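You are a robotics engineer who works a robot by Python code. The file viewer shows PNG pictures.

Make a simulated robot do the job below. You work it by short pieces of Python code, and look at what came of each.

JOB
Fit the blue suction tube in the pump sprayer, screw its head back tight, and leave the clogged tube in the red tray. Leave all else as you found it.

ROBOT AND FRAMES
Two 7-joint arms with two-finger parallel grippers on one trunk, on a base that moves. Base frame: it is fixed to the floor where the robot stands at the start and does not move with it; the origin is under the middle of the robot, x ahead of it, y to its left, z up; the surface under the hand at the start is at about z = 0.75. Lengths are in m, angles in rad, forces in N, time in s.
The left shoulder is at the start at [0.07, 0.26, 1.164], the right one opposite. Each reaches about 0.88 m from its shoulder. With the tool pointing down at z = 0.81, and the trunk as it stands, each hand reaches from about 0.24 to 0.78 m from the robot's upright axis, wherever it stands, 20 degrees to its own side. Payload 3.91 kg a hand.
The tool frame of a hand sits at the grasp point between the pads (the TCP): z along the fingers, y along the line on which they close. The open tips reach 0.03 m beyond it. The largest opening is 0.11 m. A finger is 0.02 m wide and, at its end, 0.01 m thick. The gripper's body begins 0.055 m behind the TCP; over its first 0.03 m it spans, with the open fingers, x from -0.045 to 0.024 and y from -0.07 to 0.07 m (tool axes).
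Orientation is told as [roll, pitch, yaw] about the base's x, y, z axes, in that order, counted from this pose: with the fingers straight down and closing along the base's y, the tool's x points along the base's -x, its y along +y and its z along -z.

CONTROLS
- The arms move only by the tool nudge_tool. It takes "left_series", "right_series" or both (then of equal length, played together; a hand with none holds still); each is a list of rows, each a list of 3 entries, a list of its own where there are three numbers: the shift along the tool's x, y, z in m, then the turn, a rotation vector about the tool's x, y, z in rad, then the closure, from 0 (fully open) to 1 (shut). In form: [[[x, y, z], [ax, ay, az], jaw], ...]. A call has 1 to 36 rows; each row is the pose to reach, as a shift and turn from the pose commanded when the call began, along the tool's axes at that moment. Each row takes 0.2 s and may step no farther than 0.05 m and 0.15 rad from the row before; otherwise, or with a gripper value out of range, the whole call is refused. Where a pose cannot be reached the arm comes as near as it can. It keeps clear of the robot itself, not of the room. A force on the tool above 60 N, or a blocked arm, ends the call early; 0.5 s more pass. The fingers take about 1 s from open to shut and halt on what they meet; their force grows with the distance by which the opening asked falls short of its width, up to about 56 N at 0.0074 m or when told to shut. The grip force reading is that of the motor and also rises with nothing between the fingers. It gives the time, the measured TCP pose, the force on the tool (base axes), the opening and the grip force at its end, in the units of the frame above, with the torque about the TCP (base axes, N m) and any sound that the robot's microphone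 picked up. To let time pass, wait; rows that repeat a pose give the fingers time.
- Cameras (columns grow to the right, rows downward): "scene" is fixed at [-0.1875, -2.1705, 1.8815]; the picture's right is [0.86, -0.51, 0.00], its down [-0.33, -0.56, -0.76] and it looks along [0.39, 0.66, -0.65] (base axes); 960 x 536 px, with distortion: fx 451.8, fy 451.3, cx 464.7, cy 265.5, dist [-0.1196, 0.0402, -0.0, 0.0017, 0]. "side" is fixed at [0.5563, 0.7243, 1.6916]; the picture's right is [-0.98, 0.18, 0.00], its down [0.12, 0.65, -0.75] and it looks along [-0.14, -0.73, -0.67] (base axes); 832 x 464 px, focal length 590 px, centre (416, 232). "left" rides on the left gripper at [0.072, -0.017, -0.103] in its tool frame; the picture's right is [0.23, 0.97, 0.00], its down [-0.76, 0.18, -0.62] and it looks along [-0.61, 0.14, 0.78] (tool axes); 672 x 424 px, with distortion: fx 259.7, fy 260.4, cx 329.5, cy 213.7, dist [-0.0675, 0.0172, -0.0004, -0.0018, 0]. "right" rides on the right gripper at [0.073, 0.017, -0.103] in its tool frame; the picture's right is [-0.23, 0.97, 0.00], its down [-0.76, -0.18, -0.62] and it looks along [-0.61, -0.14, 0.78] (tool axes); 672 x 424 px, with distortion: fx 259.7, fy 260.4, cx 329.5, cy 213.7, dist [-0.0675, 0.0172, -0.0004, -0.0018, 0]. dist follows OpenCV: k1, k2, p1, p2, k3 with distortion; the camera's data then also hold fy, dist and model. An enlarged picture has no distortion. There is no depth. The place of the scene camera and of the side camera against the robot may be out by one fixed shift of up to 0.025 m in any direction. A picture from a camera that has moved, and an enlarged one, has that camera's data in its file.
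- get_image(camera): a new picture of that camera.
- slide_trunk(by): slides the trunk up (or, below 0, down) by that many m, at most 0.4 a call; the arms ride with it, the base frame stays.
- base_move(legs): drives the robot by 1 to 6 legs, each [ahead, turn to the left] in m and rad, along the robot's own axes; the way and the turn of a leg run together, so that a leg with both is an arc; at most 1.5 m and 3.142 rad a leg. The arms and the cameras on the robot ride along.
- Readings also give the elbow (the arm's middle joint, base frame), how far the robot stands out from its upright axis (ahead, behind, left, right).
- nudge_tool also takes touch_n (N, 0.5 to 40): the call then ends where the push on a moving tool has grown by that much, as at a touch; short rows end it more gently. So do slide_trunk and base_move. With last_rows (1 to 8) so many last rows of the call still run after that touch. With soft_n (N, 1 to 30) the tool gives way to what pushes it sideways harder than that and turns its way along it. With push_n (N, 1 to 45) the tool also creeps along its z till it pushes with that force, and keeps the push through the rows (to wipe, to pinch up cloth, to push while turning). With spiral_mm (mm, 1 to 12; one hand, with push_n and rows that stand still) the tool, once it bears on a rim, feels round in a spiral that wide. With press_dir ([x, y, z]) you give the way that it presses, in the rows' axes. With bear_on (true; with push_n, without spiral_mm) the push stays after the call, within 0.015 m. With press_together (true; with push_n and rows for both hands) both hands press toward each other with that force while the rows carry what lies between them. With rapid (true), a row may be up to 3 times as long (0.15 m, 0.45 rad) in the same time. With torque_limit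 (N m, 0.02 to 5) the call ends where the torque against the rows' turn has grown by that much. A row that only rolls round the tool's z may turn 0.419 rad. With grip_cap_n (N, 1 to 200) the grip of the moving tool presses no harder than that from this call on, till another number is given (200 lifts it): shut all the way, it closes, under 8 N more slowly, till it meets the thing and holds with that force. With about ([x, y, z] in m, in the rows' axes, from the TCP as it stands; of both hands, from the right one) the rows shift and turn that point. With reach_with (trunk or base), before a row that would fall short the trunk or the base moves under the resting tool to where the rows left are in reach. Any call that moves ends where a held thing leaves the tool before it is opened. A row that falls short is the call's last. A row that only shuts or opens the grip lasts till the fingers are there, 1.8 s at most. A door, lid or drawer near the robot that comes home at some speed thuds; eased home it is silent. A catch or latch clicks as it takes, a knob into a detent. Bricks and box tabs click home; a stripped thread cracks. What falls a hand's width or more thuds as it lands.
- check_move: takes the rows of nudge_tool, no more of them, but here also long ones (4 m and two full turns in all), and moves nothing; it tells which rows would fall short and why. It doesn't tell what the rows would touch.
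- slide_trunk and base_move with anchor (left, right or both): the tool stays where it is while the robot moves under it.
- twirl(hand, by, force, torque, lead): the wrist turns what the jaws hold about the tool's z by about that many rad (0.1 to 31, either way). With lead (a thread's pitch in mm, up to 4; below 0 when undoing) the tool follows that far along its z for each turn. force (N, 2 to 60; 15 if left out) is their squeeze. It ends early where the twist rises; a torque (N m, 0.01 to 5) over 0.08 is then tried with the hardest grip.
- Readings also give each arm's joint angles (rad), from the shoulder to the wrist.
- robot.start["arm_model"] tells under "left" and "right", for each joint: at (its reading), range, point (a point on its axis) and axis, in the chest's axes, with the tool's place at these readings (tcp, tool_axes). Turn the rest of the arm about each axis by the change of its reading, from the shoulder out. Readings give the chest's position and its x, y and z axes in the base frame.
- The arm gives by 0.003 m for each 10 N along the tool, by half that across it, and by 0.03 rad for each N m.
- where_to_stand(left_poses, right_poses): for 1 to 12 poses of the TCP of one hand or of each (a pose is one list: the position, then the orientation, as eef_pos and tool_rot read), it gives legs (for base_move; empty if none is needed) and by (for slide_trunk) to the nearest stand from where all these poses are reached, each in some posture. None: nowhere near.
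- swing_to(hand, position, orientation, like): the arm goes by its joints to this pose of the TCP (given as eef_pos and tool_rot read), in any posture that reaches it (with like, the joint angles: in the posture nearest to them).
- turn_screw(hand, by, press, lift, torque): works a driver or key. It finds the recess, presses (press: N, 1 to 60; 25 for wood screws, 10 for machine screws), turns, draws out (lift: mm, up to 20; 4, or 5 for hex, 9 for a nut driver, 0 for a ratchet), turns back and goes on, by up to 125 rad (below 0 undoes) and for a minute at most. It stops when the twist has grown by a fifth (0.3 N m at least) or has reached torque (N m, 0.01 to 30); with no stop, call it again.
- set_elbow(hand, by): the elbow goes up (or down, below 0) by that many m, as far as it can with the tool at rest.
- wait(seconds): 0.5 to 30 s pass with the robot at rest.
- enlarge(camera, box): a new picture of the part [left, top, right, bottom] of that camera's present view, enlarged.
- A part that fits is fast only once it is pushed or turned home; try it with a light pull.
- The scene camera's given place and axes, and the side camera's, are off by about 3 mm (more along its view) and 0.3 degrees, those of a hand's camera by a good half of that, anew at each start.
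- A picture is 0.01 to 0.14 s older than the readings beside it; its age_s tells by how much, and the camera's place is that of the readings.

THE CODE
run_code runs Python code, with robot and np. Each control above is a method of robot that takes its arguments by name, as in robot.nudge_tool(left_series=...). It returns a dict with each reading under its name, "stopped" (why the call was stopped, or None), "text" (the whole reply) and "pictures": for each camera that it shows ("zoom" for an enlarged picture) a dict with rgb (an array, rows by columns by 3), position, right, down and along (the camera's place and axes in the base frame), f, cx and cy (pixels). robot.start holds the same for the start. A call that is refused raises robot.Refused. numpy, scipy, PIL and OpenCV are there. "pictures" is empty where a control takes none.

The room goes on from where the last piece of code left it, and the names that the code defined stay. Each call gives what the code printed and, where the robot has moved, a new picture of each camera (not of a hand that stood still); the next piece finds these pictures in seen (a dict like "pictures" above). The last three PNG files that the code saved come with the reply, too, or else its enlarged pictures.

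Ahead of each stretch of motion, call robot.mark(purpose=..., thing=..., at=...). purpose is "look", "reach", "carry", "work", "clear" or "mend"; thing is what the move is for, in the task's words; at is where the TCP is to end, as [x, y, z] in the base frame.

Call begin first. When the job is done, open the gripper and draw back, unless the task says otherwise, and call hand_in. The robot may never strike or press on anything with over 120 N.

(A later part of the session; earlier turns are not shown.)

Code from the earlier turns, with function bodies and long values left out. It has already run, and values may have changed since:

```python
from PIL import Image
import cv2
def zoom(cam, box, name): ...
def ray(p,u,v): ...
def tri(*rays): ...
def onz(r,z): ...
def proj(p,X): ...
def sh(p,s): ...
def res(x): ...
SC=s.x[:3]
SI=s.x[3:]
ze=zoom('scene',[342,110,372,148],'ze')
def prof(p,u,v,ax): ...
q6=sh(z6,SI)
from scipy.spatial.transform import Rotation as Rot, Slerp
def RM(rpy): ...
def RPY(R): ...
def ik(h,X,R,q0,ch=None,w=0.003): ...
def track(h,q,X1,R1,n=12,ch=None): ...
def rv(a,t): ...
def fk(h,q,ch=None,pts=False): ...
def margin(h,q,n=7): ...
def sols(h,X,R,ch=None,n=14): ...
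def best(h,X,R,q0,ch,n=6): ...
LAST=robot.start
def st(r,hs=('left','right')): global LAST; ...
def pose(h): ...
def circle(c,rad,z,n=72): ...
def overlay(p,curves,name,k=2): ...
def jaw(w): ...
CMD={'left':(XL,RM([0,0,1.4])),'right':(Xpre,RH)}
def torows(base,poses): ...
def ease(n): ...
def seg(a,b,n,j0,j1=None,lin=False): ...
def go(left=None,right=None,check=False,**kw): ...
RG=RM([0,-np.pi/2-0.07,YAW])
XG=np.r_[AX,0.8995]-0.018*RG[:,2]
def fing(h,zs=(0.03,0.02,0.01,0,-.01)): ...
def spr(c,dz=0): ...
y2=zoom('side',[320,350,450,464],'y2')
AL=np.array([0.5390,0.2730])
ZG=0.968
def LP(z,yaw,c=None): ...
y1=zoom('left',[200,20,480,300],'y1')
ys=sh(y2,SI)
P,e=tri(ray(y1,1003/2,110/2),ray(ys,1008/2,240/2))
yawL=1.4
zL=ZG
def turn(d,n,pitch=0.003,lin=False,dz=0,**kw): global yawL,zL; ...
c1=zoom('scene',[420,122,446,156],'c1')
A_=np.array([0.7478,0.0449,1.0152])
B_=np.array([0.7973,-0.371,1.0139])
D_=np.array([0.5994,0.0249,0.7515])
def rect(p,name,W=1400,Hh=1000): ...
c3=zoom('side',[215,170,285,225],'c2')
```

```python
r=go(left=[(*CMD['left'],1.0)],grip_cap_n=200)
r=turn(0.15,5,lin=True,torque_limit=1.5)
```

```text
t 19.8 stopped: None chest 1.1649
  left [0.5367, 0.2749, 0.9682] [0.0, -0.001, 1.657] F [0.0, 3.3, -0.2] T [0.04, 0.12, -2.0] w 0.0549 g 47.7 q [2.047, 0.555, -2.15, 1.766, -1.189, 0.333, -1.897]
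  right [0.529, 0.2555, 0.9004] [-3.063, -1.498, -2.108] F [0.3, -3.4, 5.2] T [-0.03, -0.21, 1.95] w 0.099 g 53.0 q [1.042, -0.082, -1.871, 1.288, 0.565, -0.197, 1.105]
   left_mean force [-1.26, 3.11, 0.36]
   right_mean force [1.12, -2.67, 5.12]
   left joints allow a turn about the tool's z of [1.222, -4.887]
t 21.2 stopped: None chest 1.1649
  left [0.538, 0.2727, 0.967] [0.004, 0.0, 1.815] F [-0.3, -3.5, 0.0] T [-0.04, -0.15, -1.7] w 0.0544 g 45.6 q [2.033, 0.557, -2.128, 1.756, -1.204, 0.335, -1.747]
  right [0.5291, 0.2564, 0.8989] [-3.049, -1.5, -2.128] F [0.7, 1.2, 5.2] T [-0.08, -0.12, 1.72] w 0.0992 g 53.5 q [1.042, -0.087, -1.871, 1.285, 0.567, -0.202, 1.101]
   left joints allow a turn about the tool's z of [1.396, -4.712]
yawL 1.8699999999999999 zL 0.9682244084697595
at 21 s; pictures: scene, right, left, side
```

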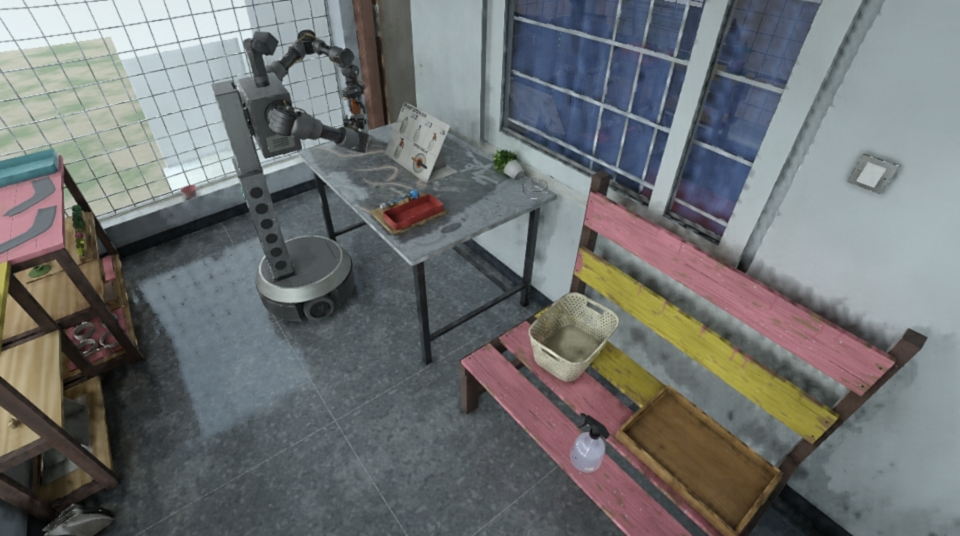

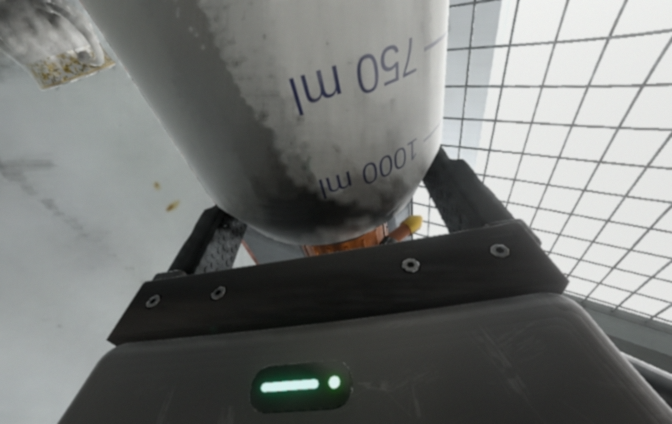

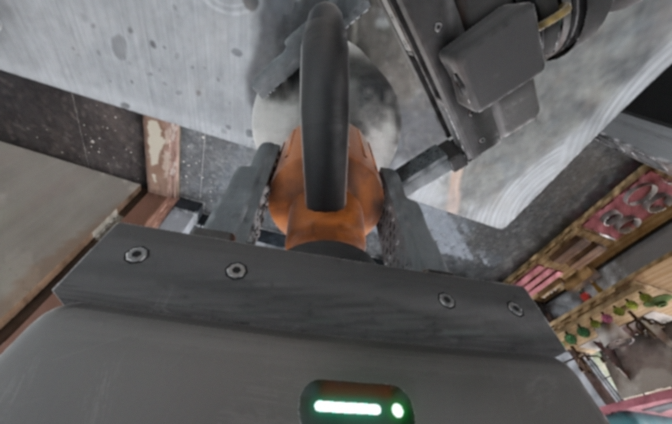

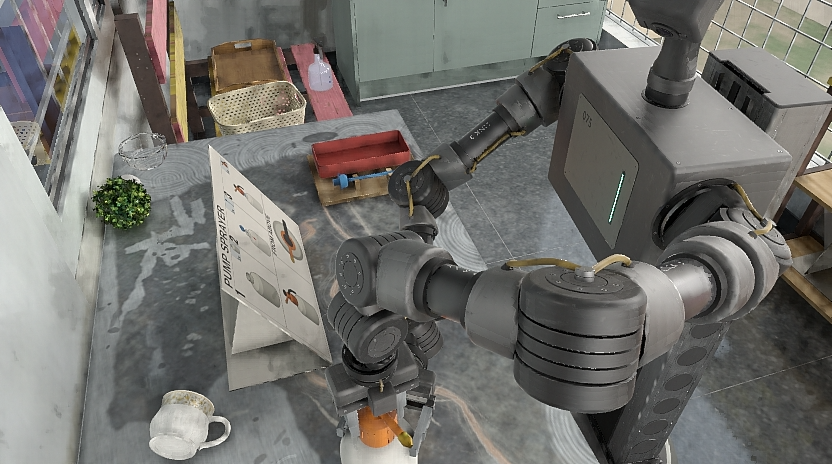

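```python
y1=zoom('right',[260,20,460,260],'y1')
y2=zoom('side',[330,370,450,464],'y2')
y3=zoom('left',[200,0,480,260],'y3')
def oncyl(r,c,rad):
    o,d=r;a=d[:2]@d[:2];b=2*(o[:2]-c)@d[:2];cc=(o[:2]-c)@(o[:2]-c)-rad**2
    t=(-b-np.sqrt(b*b-4*a*cc))/(2*a);X=o+t*d
    return round(float(np.degrees(np.arctan2(X[1]-c[1],X[0]-c[0]))),1),round(float(X[2]),4)
print('label l start',oncyl(ray(sh(ze,SC),452,297),np.array([0.5415,0.2715]),0.057))
print('label l now',oncyl(ray(seen['right'],296,97),AL,0.057))
```

```text
label l start (-127.7, 0.8355)
label l now (-123.8, 0.8371)
at 21 s; pictures: y1.png, y2.png, y3.png
```

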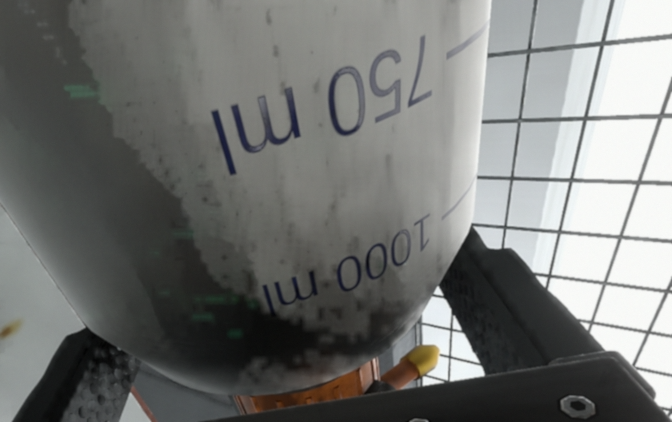

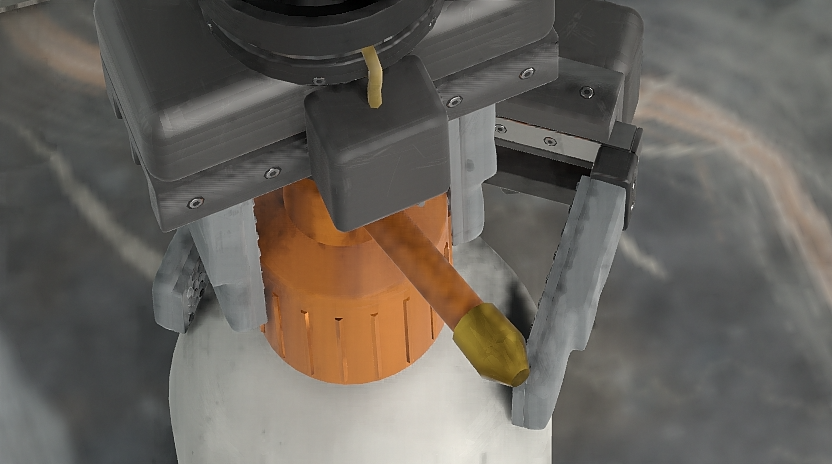

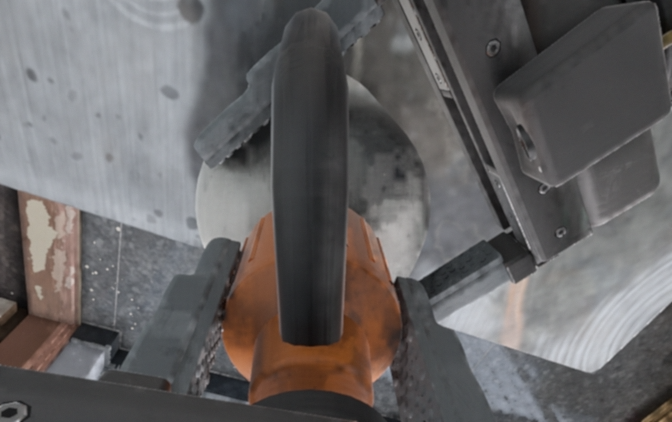

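```python
def nozang(p,tip,col):
    T=onz(ray(p,*tip),0.9915);C=onz(ray(p,*col),0.9225)
    d=p['position'][:2]-C[:2];C2=C[:2]-0.028*d/np.linalg.norm(d)
    return np.degrees(np.arctan2(T[1]-C2[1],T[0]-C2[0])),C2,np.linalg.norm(T[:2]-C2)
print(nozang(q6,(535,398),(404,390)))
print(nozang(sh(y2,SI),(521,378),(354,384)))
print(LAST['text'])
```

```text
(np.float64(113.53128610752026), array([0.5402, 0.2723]), np.float64(0.08109029917217622))
(np.float64(118.38368042008351), array([0.5401, 0.2728]), np.float64(0.08109348032075446))
t: 21.2
left_eef_pos: [0.538, 0.2727, 0.967]
left_tool_rot: [0.004, 0.0, 1.815]
left_wrist_force: [-0.3, -3.5, 0.0]
left_torque: [-0.04, -0.15, -1.7]
left_width: 0.0544
left_grasp_force: 45.6
left_joint angles: [2.033, 0.557, -2.128, 1.756, -1.204, 0.335, -1.747]
left_elbow: [0.3772, 0.4343, 1.2988]
right_eef_pos: [0.5291, 0.2564, 0.8989]
right_tool_rot: [-3.049, -1.5, -2.128]
right_wrist_force: [0.7, 1.2, 5.2]
right_torque: [-0.08, -0.12, 1.72]
right_width: 0.0992
right_grasp_force: 53.5
right_joint angles: [1.042, -0.087, -1.871, 1.285, 0.567, -0.202, 1.101]
right_elbow: [0.3865, -0.1959, 0.9651]
left joints allow a turn about the tool's z of: [1.396, -4.712]
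trunk travel left (down, up): [-0.674, 0.266]
robot x, y, heading: [-0.0005, -0.0002, 0.002]
stands out: [0.599, 0.284, 0.518, 0.323]
chest position: [-0.0003, 0.0007, 1.1649]
chest axes: [[1.0, -0.0001, 0.0], [0.0001, 1.0, -0.0001], [0.0, 0.0001, 1.0]]
at 21 s; pictures: none, as the robot has not moved
```

```python
robot.mark(purpose='mend',thing='sprayer head',at=[*AL,ZG])
r=go(left=[(*LP(ZG,1.84),jaw(0.066))]*2)
XG2=XG-[0,0,0.003]
r=go(left=seg(CMD['left'],LP(ZG,2.84),10,jaw(0.066)),right=seg(CMD['right'],(XG2,RG),10,1.0))
yawL=2.84;zL=ZG
r=go(left=[(*CMD['left'],1.0)],grip_cap_n=200)
```

```text
t 21.9 stopped: None chest 1.1649
  left [0.538, 0.2745, 0.9679] [-0.002, -0.003, 1.842] F [0.4, 0.3, -0.1] T [-0.02, 0.02, -0.01] w 0.0666 g 0.0 q [2.037, 0.559, -2.126, 1.763, -1.211, 0.325, -1.717]
  right [0.5308, 0.2565, 0.8981] [-3.014, -1.497, -2.22] F [0.7, 1.0, 5.8] T [-0.14, -0.27, 0.03] w 0.0985 g 52.6 q [1.025, -0.096, -1.866, 1.292, 0.599, -0.258, 1.063]
   left joints allow a turn about the tool's z of [1.396, -4.712]
t 24.3 stopped: None chest 1.1649
  left [0.5386, 0.2719, 0.9681] [0.001, 0.002, 2.842] F [0.3, 0.8, -0.6] T [0.02, 0.0, 0.03] w 0.0666 g 0.1 q [2.014, 0.569, -2.084, 1.756, -1.243, 0.314, -0.726]
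  right [0.5303, 0.2565, 0.898] [-3.019, -1.493, -2.217] F [2.0, 1.0, 8.6] T [-0.1, -0.31, 0.04] w 0.0985 g 53.0 q [1.021, -0.096, -1.864, 1.29, 0.602, -0.257, 1.061]
   left joints allow a turn about the tool's z of [2.269, -3.665]
   right joints allow a turn about the tool's z of [2.618, -4.538]
t 25.7 stopped: None chest 1.1649
  left [0.538, 0.2734, 0.9685] [-0.001, 0.002, 2.84] F [1.8, 1.7, 0.3] T [-0.04, 0.02, 0.12] w 0.0545 g 55.6 q [2.014, 0.571, -2.084, 1.758, -1.243, 0.311, -0.728]
  right [0.5312, 0.2556, 0.8992] [-3.023, -1.494, -2.213] F [-1.2, -1.2, 10.3] T [-0.13, -0.32, -0.11] w 0.0985 g 52.2 q [1.019, -0.096, -1.864, 1.29, 0.606, -0.258, 1.058]
   left_mean force [0.89, 1.24, 0.12]
   right_mean force [0.55, -0.18, 9.67]
   left joints allow a turn about the tool's z of [2.269, -3.665]
at 26 s; pictures: scene, right, left, side
```

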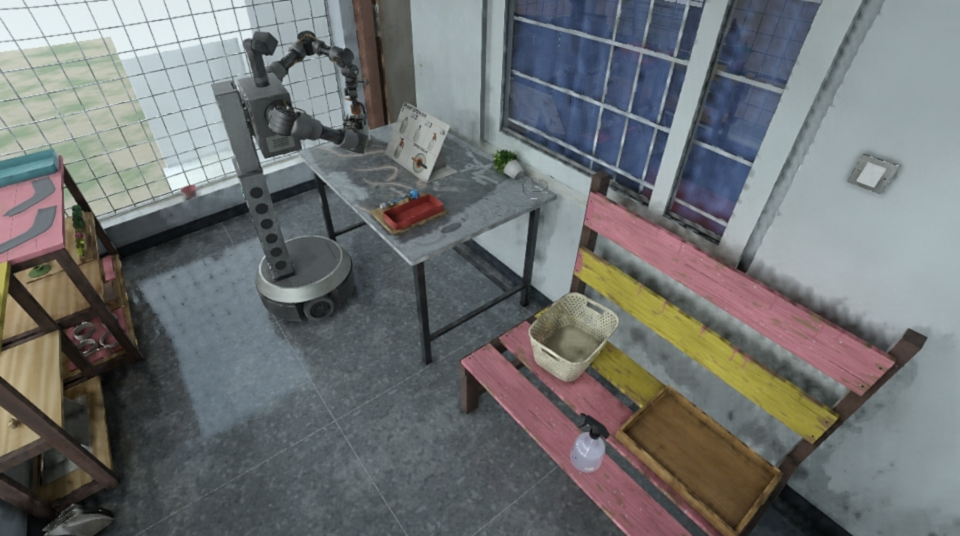

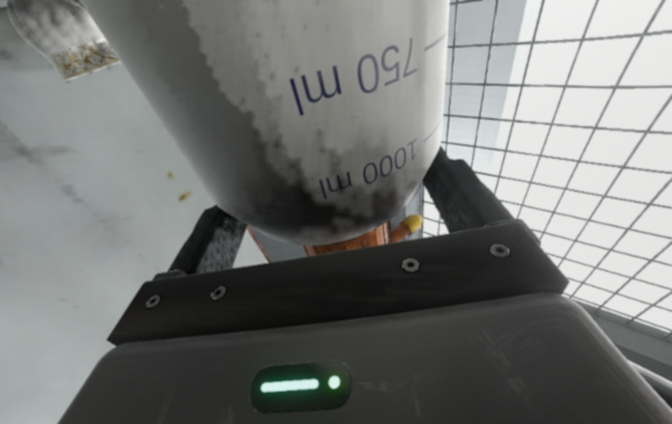

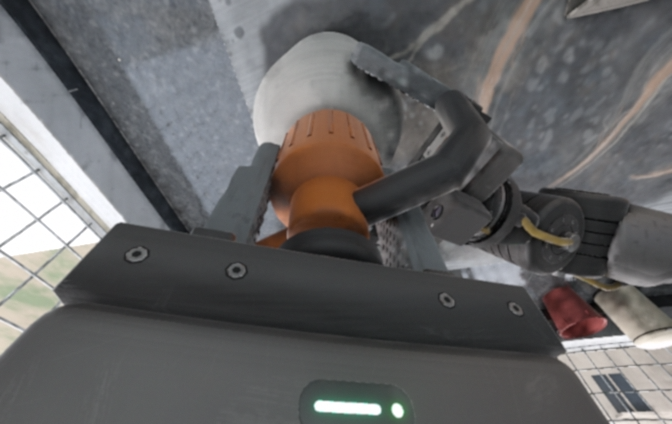

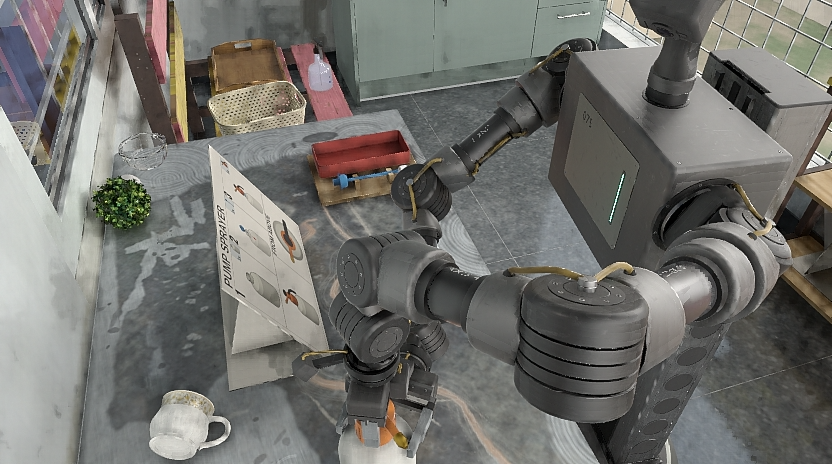

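```python
robot.mark(purpose='work',thing='sprayer head',at=[*AL,ZG])
XG2=XG-[0,0,0.0065]
r=go(right=seg(CMD['right'],(XG2,RG),2,1.0))
r=turn(0.4,10,lin=True,torque_limit=3.2)
```

```text
t 26.3 stopped: None chest 1.1649
  left [0.5378, 0.2732, 0.9685] [-0.003, 0.003, 2.841] F [2.7, 1.8, -0.2] T [-0.1, -0.01, 0.16] w 0.0545 g 55.9 q [2.012, 0.571, -2.086, 1.758, -1.243, 0.311, -0.73]
  right [0.5311, 0.2554, 0.8992] [-3.027, -1.49, -2.21] F [0.6, -1.8, 16.5] T [-0.11, -0.34, -0.08] w 0.0985 g 52.9 q [1.018, -0.098, -1.864, 1.286, 0.607, -0.255, 1.058]
   right joints allow a turn about the tool's z of [2.618, -4.538]
t 29.4 stopped: None chest 1.1642
  left [0.5368, 0.2743, 0.9686] [-0.002, 0.004, -3.09] F [-1.6, 3.0, 0.4] T [0.02, -0.07, -1.11] w 0.0545 g 55.4 q [1.997, 0.578, -2.054, 1.756, -1.269, 0.302, -0.38]
  right [0.529, 0.2567, 0.899] [-3.041, -1.487, -2.154] F [1.5, -3.4, 15.8] T [-0.06, -0.3, 1.17] w 0.0984 g 52.2 q [1.028, -0.091, -1.868, 1.278, 0.586, -0.208, 1.084]
   left joints allow a turn about the tool's z of [2.793, -3.316]
yawL 3.2399999999999998 zL 0.9681909859317103
at 29 s; pictures: scene, right, left, side
```

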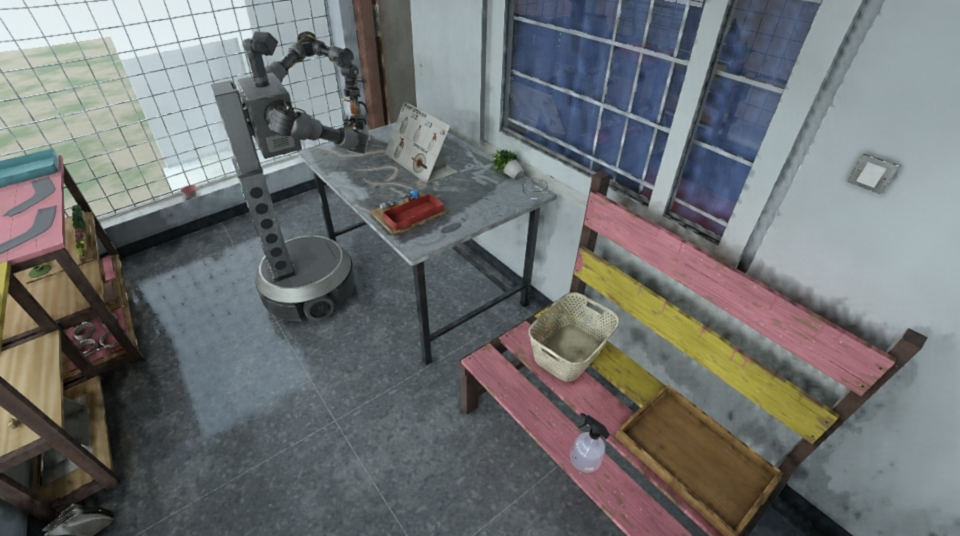

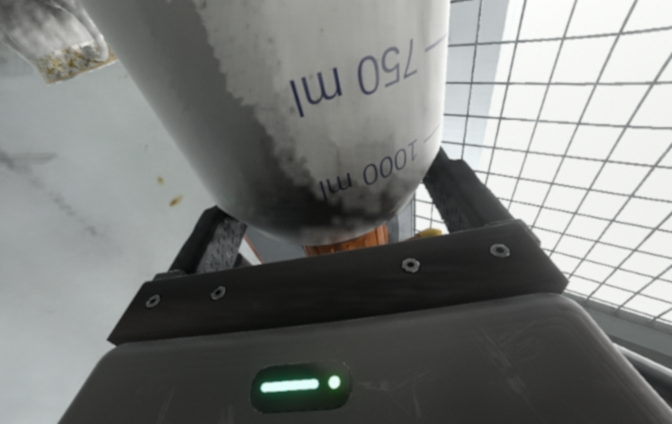

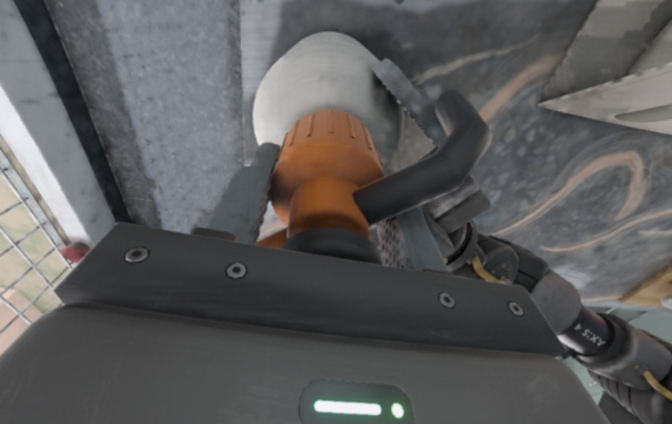

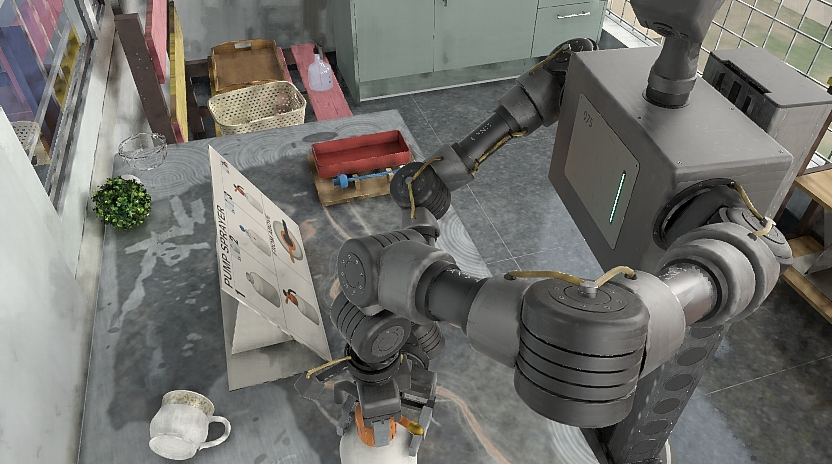

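```python
r=turn(3.1,14,torque_limit=0.8)
y1=zoom('scene',[338,85,376,125],'y1')
y2=zoom('left',[200,20,500,280],'y2')
```

```text
t 32.6 stopped: None chest 1.1646
  left [0.5396, 0.2735, 0.9699] [0.009, -0.003, 0.057] F [5.7, 4.0, 0.2] T [0.22, -0.05, -0.13] w 0.0552 g 55.0 q [2.007, 0.565, -2.072, 1.745, -1.264, 0.312, 2.763]
  right [0.5277, 0.2557, 0.8998] [-3.034, -1.484, -2.187] F [-2.7, -3.2, 15.8] T [0.07, -0.37, 0.24] w 0.0984 g 51.8 q [1.016, -0.098, -1.866, 1.283, 0.611, -0.237, 1.059]
   left joints allow a turn about the tool's z of [5.76, -0.175]
yawL 6.34 zL 0.9696711269024649
at 33 s; pictures: scene, left, side, y1.png, y2.png
```

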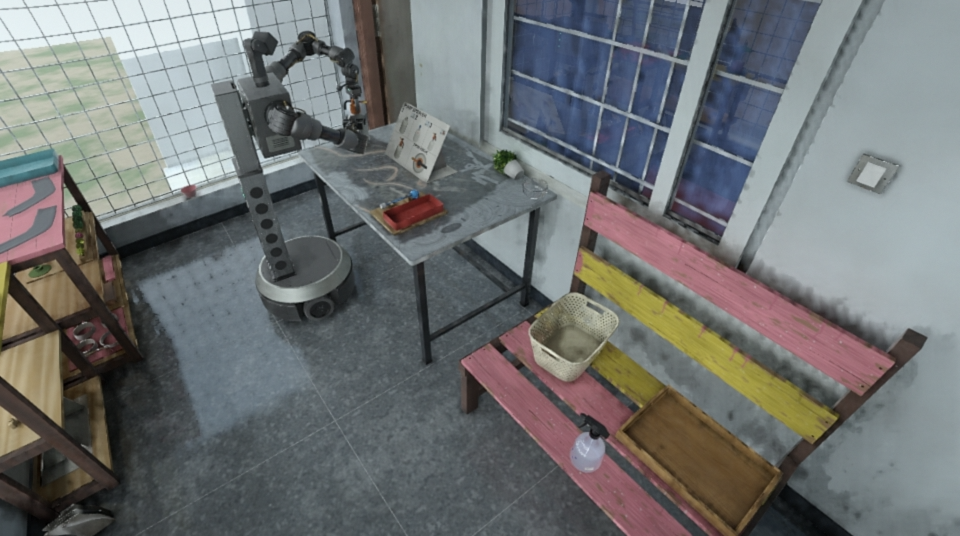

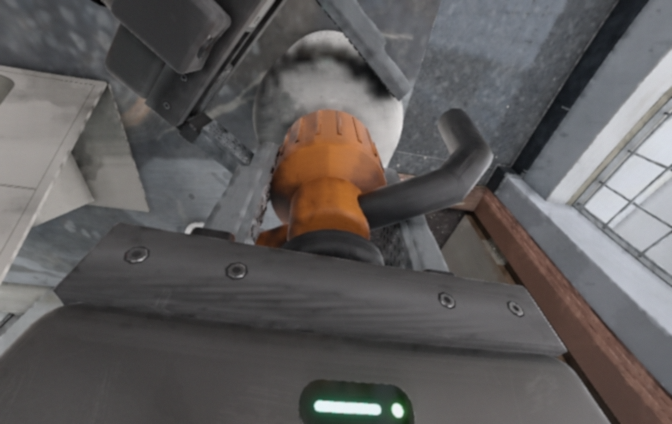

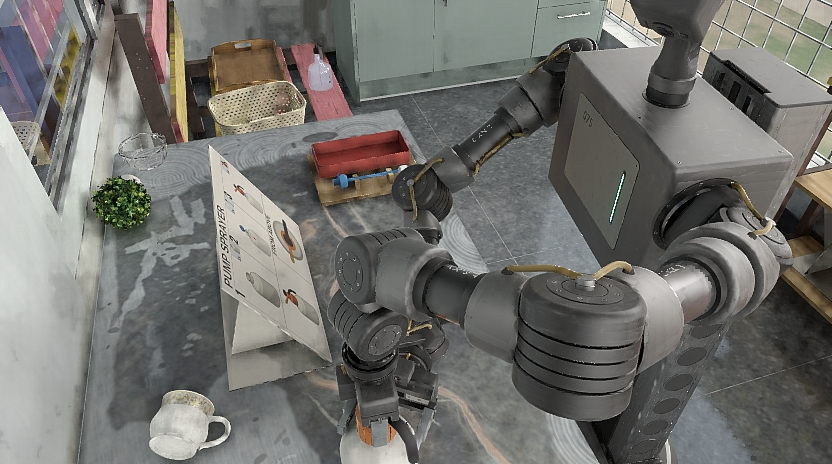

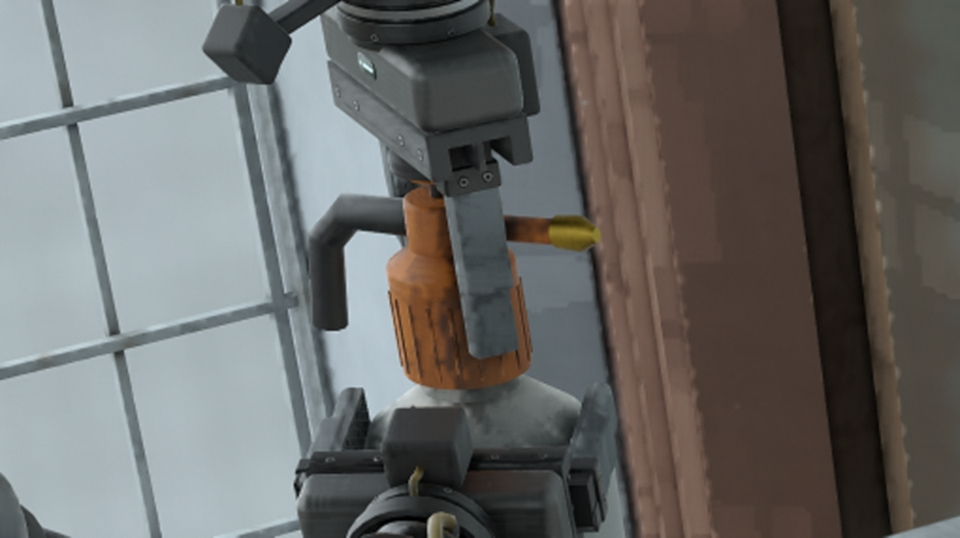

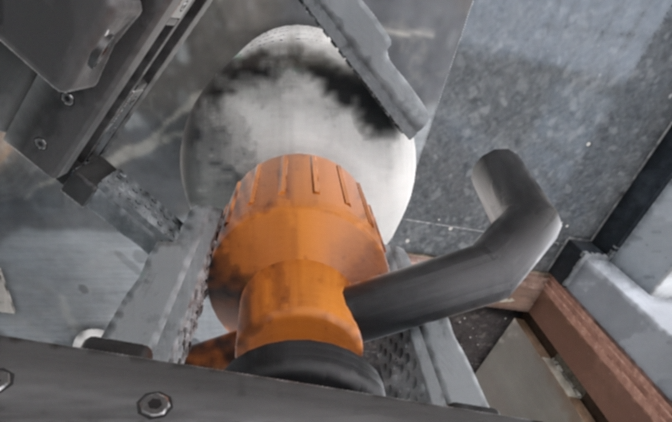

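```python
AL=np.array([0.5400,0.2737])
noz=6.34-0.85   # nozzle bearing, unwrapped; home about 2.016
r=go(left=seg(CMD['left'],LP(zL+0.006,yawL),4,1.0,lin=True),touch_n=4)
```

```text
t 33.7 stopped: stopped in row 3 (left hand): the force on the tool changed by as much as was asked; the commanded pose now lies on the row's line, as far along as the tool got chest 1.1638
  left [0.5398, 0.2734, 0.97] [0.008, -0.002, 0.061] F [1.5, 1.3, -0.8] T [0.03, 0.03, -0.05] w 0.0551 g 55.7 q [2.009, 0.567, -2.068, 1.749, -1.265, 0.311, 2.768]
  right [0.5279, 0.2556, 0.8999] [-3.026, -1.482, -2.198] F [-1.8, -1.1, 0.4] T [0.02, -0.07, 0.01] w 0.0984 g 52.3 q [1.016, -0.094, -1.862, 1.29, 0.607, -0.239, 1.054]
   left joints allow a turn about the tool's z of [5.76, -0.175]
   stopped in row 3 (left hand) the force on the tool changed by as much as was asked; the commanded pose now lies on the row's line, as far along as the tool got
at 34 s; pictures: scene, side
```

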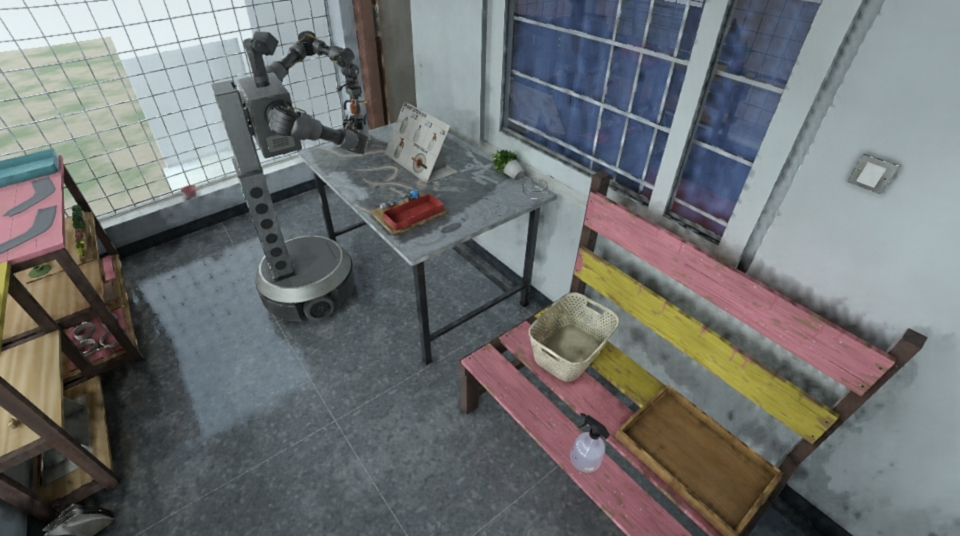

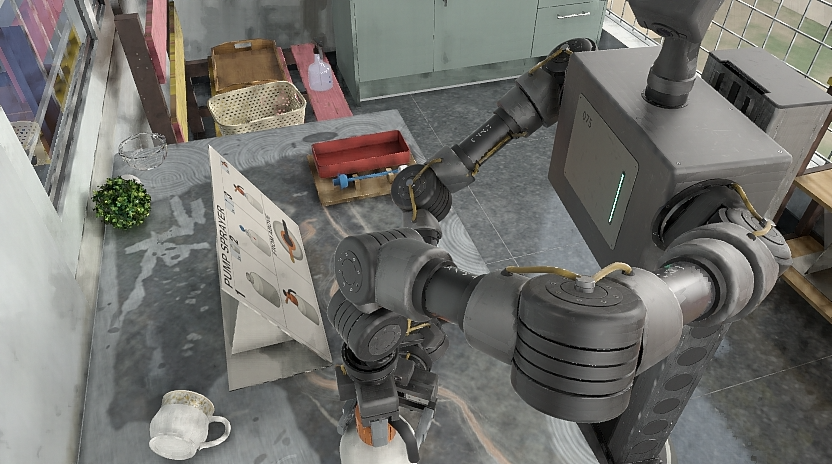

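```python
CMD['right']=pose('right')
def sm(x): x=np.clip(x,0,1);return x*x*(3-2*x)
def rewind(y0,y1_,z0,z1,up_by,down_from,n=18,zt=1.042,w=0.076):
    ps=[]
    for t in ease(n):
        y=y0+(y1_-y0)*t
        z=z0+(zt-z0)*sm((y-y0)/(up_by-y0))+(z1-zt)*sm((y-down_from)/(y1_-down_from))
        ps.append((*LP(z,y),jaw(w)))
    return ps
AL=np.array([0.5397,0.2735])
robot.mark(purpose='work',thing='sprayer head',at=[*AL,0.97])
ps=[(*LP(0.970,6.34),jaw(0.076))]*2+rewind(6.34,1.6,0.970,0.970,4.85,3.0)
r=go(left=ps)
if not r['stopped']:
    yawL=1.6;zL=0.970
    r=go(left=[(*CMD['left'],1.0)],grip_cap_n=200)
```

```text
Traceback (most recent call last):
  File "code30", line 13, in <module>
    r=go(left=ps)
  File "code17", line 20, in go
    r=robot.nudge_tool(**a,**kw);st(r)
Refused: row 4 steps farther than a row can; nothing moved
at 34 s; pictures: scene, side
```

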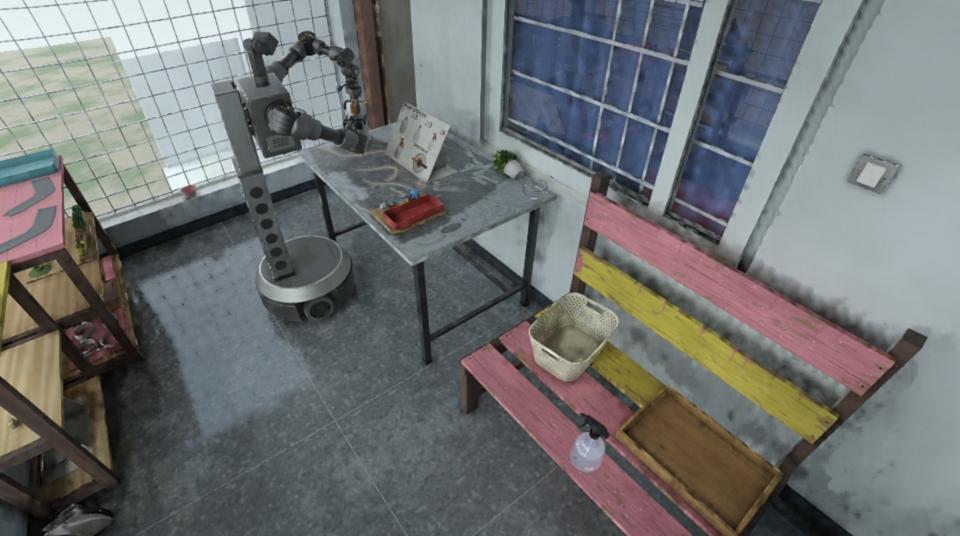

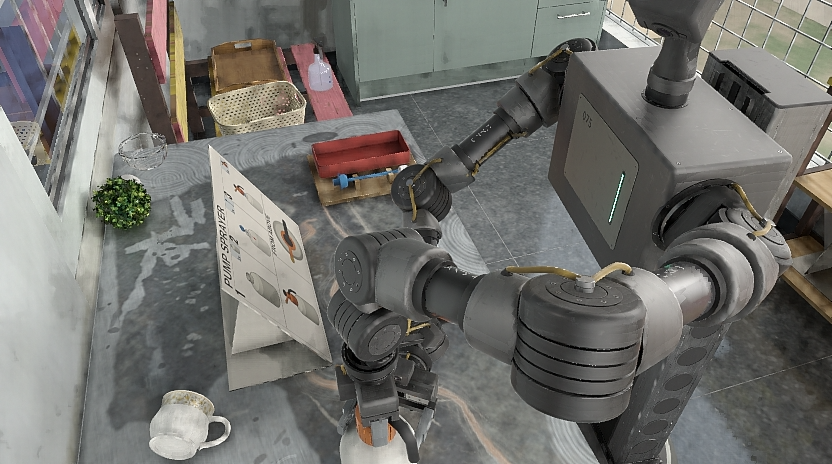

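```python
CMD['left']=(np.array([0.5391,0.2731,0.9702]),RM([0,0,6.34]))
def torows(base,poses):
    X0,Rb=base;out=[];pv=np.zeros(3)
    for X,R,j in poses:
        v=Rot.from_matrix(Rb.T@R).as_rotvec();a=np.linalg.norm(v)
        if a>1e-6:
            v2=v*(a-2*np.pi)/a
            if np.linalg.norm(v2-pv)<np.linalg.norm(v-pv):v=v2
        pv=v;out.append([list(map(float,Rb.T@(X-X0))),list(map(float,v)),float(j)])
    return out
def rewind(y0,y1_,z0,z1,zt=1.042,w=0.076):
    s=np.sign(y1_-y0);j=jaw(w);ps=[(*LP(z0,y0),j)]*2
    for dy,f in zip((0.05,0.16,0.30,0.44),(0.15,0.5,0.85,1)): ps.append((*LP(z0+(zt-z0)*f,y0+s*dy),j))
    a=y0+s*0.44;b=y1_-s*0.48;n=int(np.ceil(abs(b-a)/0.39))
    for y in np.linspace(a,b,n+1)[1:]: ps.append((*LP(zt,y),j))
    for dy,f in zip((0.34,0.20,0.09,0.02,0),(0.12,0.42,0.74,0.93,1)): ps.append((*LP(zt+(z1-zt)*f,y1_-s*dy),j))
    return ps
r=go(left=rewind(6.34,1.6,0.970,0.970))
if not r['stopped']:
    yawL=1.6;zL=0.970
    r=go(left=[(*CMD['left'],1.0)],grip_cap_n=200)
```

```text
t 38.6 stopped: None chest 1.1642
  left [0.5399, 0.2736, 0.9713] [-0.001, -0.004, 1.605] F [0.0, -0.2, 0.5] T [-0.02, 0.0, -0.02] w 0.0761 g 0.0 q [2.087, 0.531, -2.218, 1.766, -1.131, 0.361, -1.936]
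  right [0.5281, 0.2562, 0.9] [-3.005, -1.486, -2.218] F [-0.3, 0.1, 3.4] T [-0.03, -0.07, 0.0] w 0.0986 g 51.3 q [1.014, -0.098, -1.862, 1.285, 0.607, -0.239, 1.054]
   left joints allow a turn about the tool's z of [1.047, -4.887]
t 39.7 stopped: None chest 1.1642
  left [0.5394, 0.2735, 0.971] [0.002, -0.002, 1.599] F [0.4, 1.0, 0.4] T [-0.01, 0.0, 0.04] w 0.0544 g 55.4 q [2.087, 0.532, -2.218, 1.77, -1.129, 0.361, -1.941]
  right [0.5291, 0.2575, 0.9004] [-3.002, -1.484, -2.222] F [0.5, 0.3, 2.2] T [-0.02, -0.08, -0.04] w 0.0985 g 51.3 q [1.014, -0.098, -1.862, 1.285, 0.607, -0.237, 1.052]
   left_mean force [-0.01, -0.23, 0.2]
   right_mean force [-0.04, -0.08, 3.36]
   left joints allow a turn about the tool's z of [1.047, -4.887]
at 40 s; pictures: scene, left, side
```

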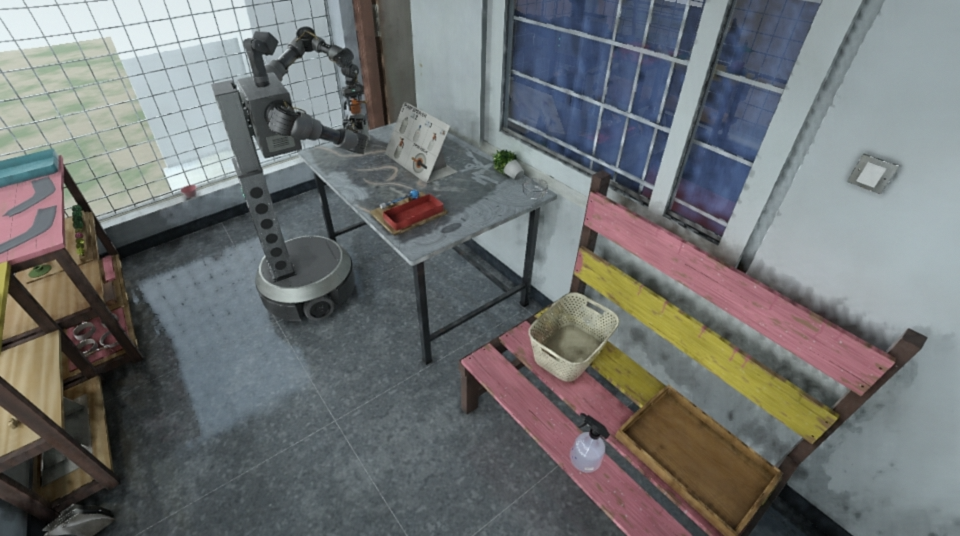

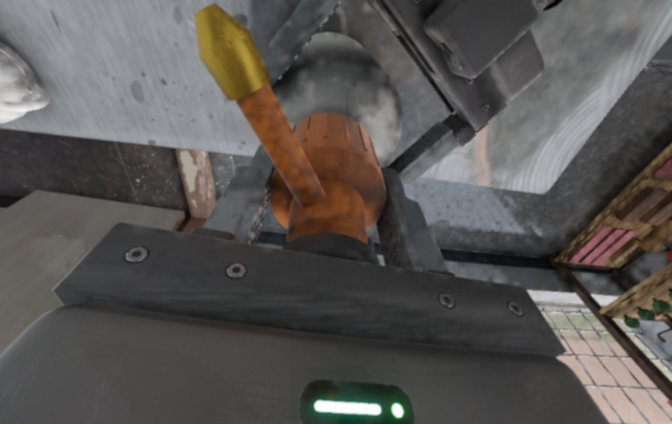

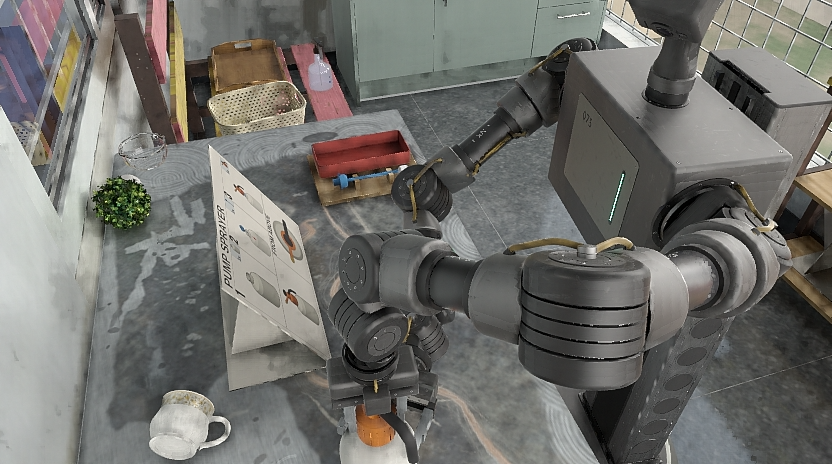

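```python
r=turn(4.75,18,dz=0.0008,torque_limit=0.7)
if not r['stopped']:
    noz+=4.75
    zL+=0.003
    r=go(left=seg(CMD['left'],LP(zL,yawL),2,1.0,lin=True))
y1=zoom('scene',[338,85,376,125],'y1')
```

```text
t 43.8 stopped: None chest 1.1645
  left [0.5387, 0.273, 0.973] [0.004, -0.001, 0.064] F [-3.9, 3.2, 2.0] T [-0.02, 0.02, -0.2] w 0.0544 g 55.2 q [2.014, 0.571, -2.065, 1.751, -1.267, 0.318, 2.77]
  right [0.5302, 0.2569, 0.8993] [-3.028, -1.483, -2.195] F [1.3, -2.2, 3.2] T [0.03, -0.01, 0.09] w 0.0985 g 51.1 q [1.016, -0.096, -1.862, 1.283, 0.606, -0.234, 1.058]
   left joints allow a turn about the tool's z of [5.934, -0.175]
yawL 6.35 zL 0.9730679579390595
t 44.6 stopped: None chest 1.164
  left [0.5392, 0.2734, 0.9732] [0.006, 0.001, 0.066] F [-0.6, -0.1, -7.6] T [0.03, 0.03, -0.04] w 0.0544 g 55.8 q [2.014, 0.571, -2.063, 1.751, -1.272, 0.318, 2.773]
  right [0.5301, 0.2565, 0.9009] [-3.059, -1.484, -2.165] F [0.6, -1.4, 4.1] T [0.08, 0.04, 0.03] w 0.0985 g 51.8 q [1.016, -0.096, -1.861, 1.285, 0.607, -0.236, 1.058]
   left joints allow a turn about the tool's z of [5.934, -0.175]
at 45 s; pictures: scene, right, left, side, y1.png
```

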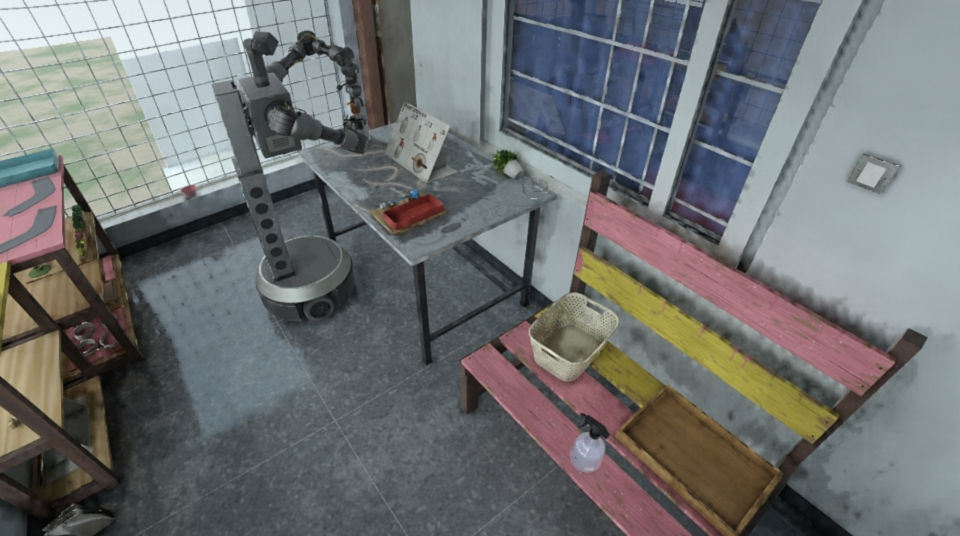

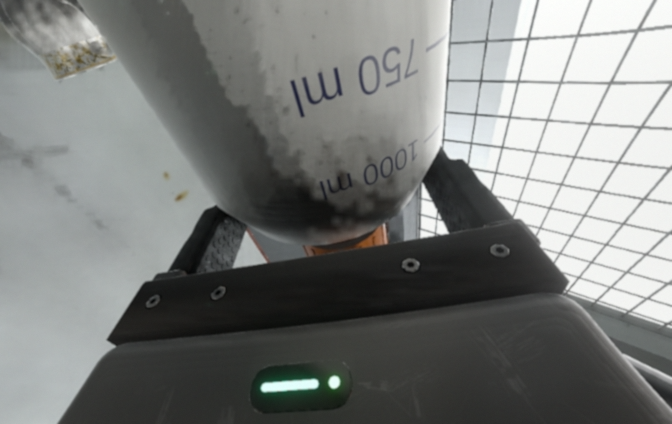

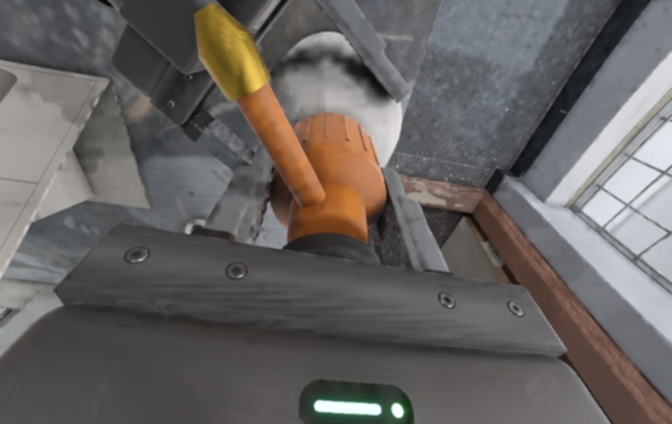

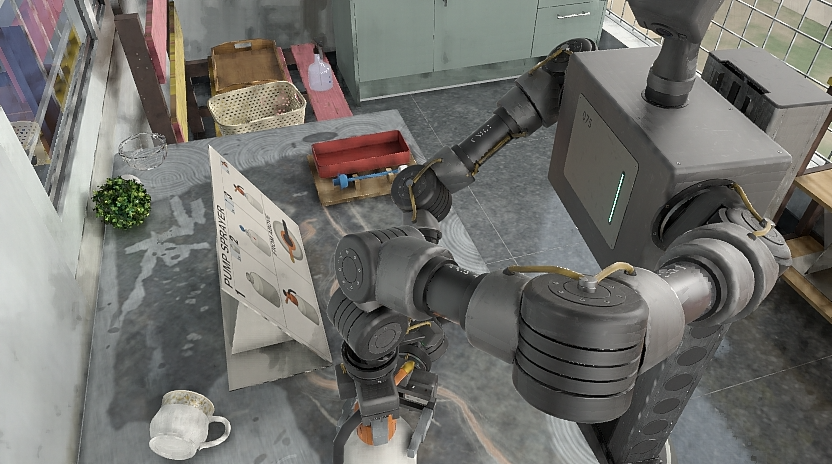

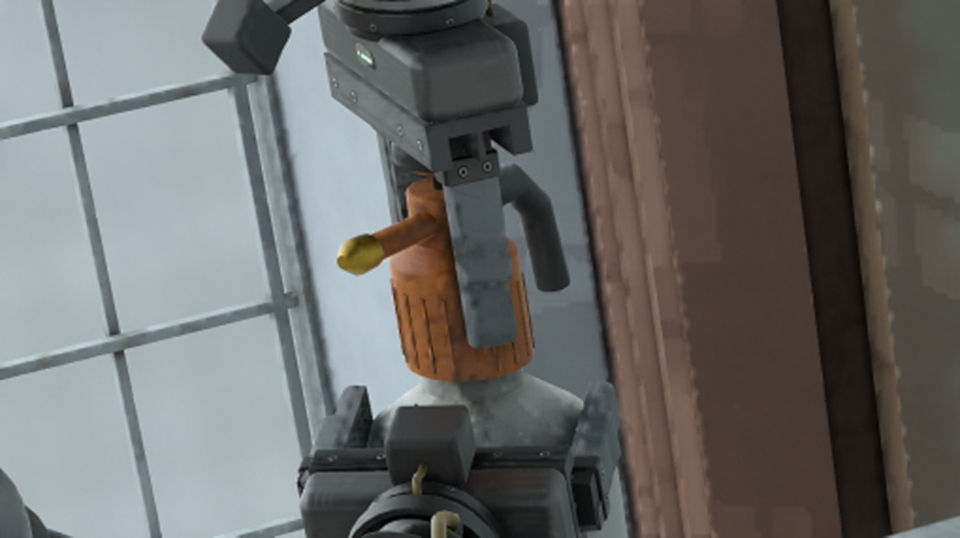

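```python
def rewind(y0,y1_,z0,z1,zt=1.044,w=0.076,ku=1,kd=1):
    s=np.sign(y1_-y0);j=jaw(w);ps=[(*LP(z0,y0),j)]*2
    for dy,f in zip((0.05,0.16,0.30,0.44),(0.15,0.5,0.85,1)): ps.append((*LP(z0+(zt-z0)*f,y0+s*dy*ku),j))
    a=y0+s*0.44*ku;b=y1_-s*0.48*kd;n=int(np.ceil(abs(b-a)/0.39))
    for y in np.linspace(a,b,n+1)[1:]: ps.append((*LP(zt,y),j))
    for dy,f in zip((0.34,0.20,0.09,0.02,0),(0.12,0.42,0.74,0.93,1)): ps.append((*LP(zt+(z1-zt)*f,y1_-s*dy*kd),j))
    return ps
AL=np.array([0.5395,0.2735])
robot.mark(purpose='work',thing='sprayer head',at=[*AL,0.977])
r=go(left=rewind(6.35,0.85,0.975,0.972,zt=1.046,ku=0.4))
if not r['stopped']:
    yawL=0.85;zL=0.972
    r=go(left=[(*CMD['left'],1.0)],grip_cap_n=200)
    if abs(r['left_width']-0.055)<0.002:
        r=turn(5.5,20,pitch=0.004,dz=0.0008,torque_limit=0.7)
        if not r['stopped']:
            noz+=5.5;zL+=0.003
            r=go(left=seg(CMD['left'],LP(zL,yawL),2,1.0,lin=True))
y1=zoom('scene',[338,85,376,125],'y1')
```

```text
t 49.8 stopped: None chest 1.1629
  left [0.54, 0.2742, 0.9717] [0.002, 0.0, 0.845] F [-0.3, 0.5, 0.7] T [0.01, 0.03, 0.01] w 0.076 g 0.1 q [2.101, 0.525, -2.239, 1.77, -1.11, 0.372, -2.69]
  right [0.5297, 0.2561, 0.8986] [-3.009, -1.483, -2.216] F [-0.8, -0.3, 4.1] T [-0.01, -0.07, -0.01] w 0.0983 g 50.6 q [1.016, -0.098, -1.862, 1.286, 0.607, -0.239, 1.052]
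   left joints allow a turn about the tool's z of [0.349, -5.76]
t 51.0 stopped: None chest 1.1629
  left [0.5389, 0.2743, 0.9716] [0.0, 0.001, 0.848] F [0.4, 0.5, 0.1] T [0.0, -0.01, -0.03] w 0.0542 g 55.5 q [2.101, 0.527, -2.239, 1.772, -1.112, 0.37, -2.688]
  right [0.5299, 0.2559, 0.8986] [-3.004, -1.485, -2.222] F [0.1, 0.1, 4.7] T [0.0, -0.07, 0.04] w 0.0983 g 50.8 q [1.016, -0.098, -1.862, 1.285, 0.607, -0.239, 1.052]
   left_mean force [-0.12, 0.15, 0.09]
   right_mean force [0.0, -0.35, 3.73]
   left joints allow a turn about the tool's z of [0.349, -5.76]
t 55.6 stopped: None chest 1.1645
  left [0.5402, 0.2738, 0.976] [0.003, 0.0, 0.065] F [-1.6, 1.7, -2.4] T [0.02, 0.05, -0.06] w 0.0542 g 55.7 q [2.012, 0.572, -2.058, 1.747, -1.276, 0.319, 2.768]
  right [0.5306, 0.256, 0.9] [-3.023, -1.482, -2.197] F [2.2, 0.1, 2.9] T [0.03, 0.05, 0.05] w 0.0983 g 50.5 q [1.016, -0.096, -1.862, 1.283, 0.606, -0.234, 1.058]
   left joints allow a turn about the tool's z of [5.934, -0.175]
yawL 6.35 zL 0.9763014087480216
t 56.3 stopped: None chest 1.1645
  left [0.5395, 0.2727, 0.9759] [0.007, 0.001, 0.064] F [-1.2, 1.8, -8.6] T [0.2, 0.01, -0.07] w 0.0542 g 55.8 q [2.014, 0.567, -2.058, 1.745, -1.281, 0.321, 2.768]
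  right [0.53, 0.2557, 0.9012] [-3.066, -1.481, -2.159] F [0.6, -1.3, 6.3] T [0.09, -0.02, 0.04] w 0.0983 g 50.3 q [1.014, -0.096, -1.861, 1.283, 0.611, -0.234, 1.058]
   left joints allow a turn about the tool's z of [5.934, -0.175]
at 56 s; pictures: scene, side, y1.png
```

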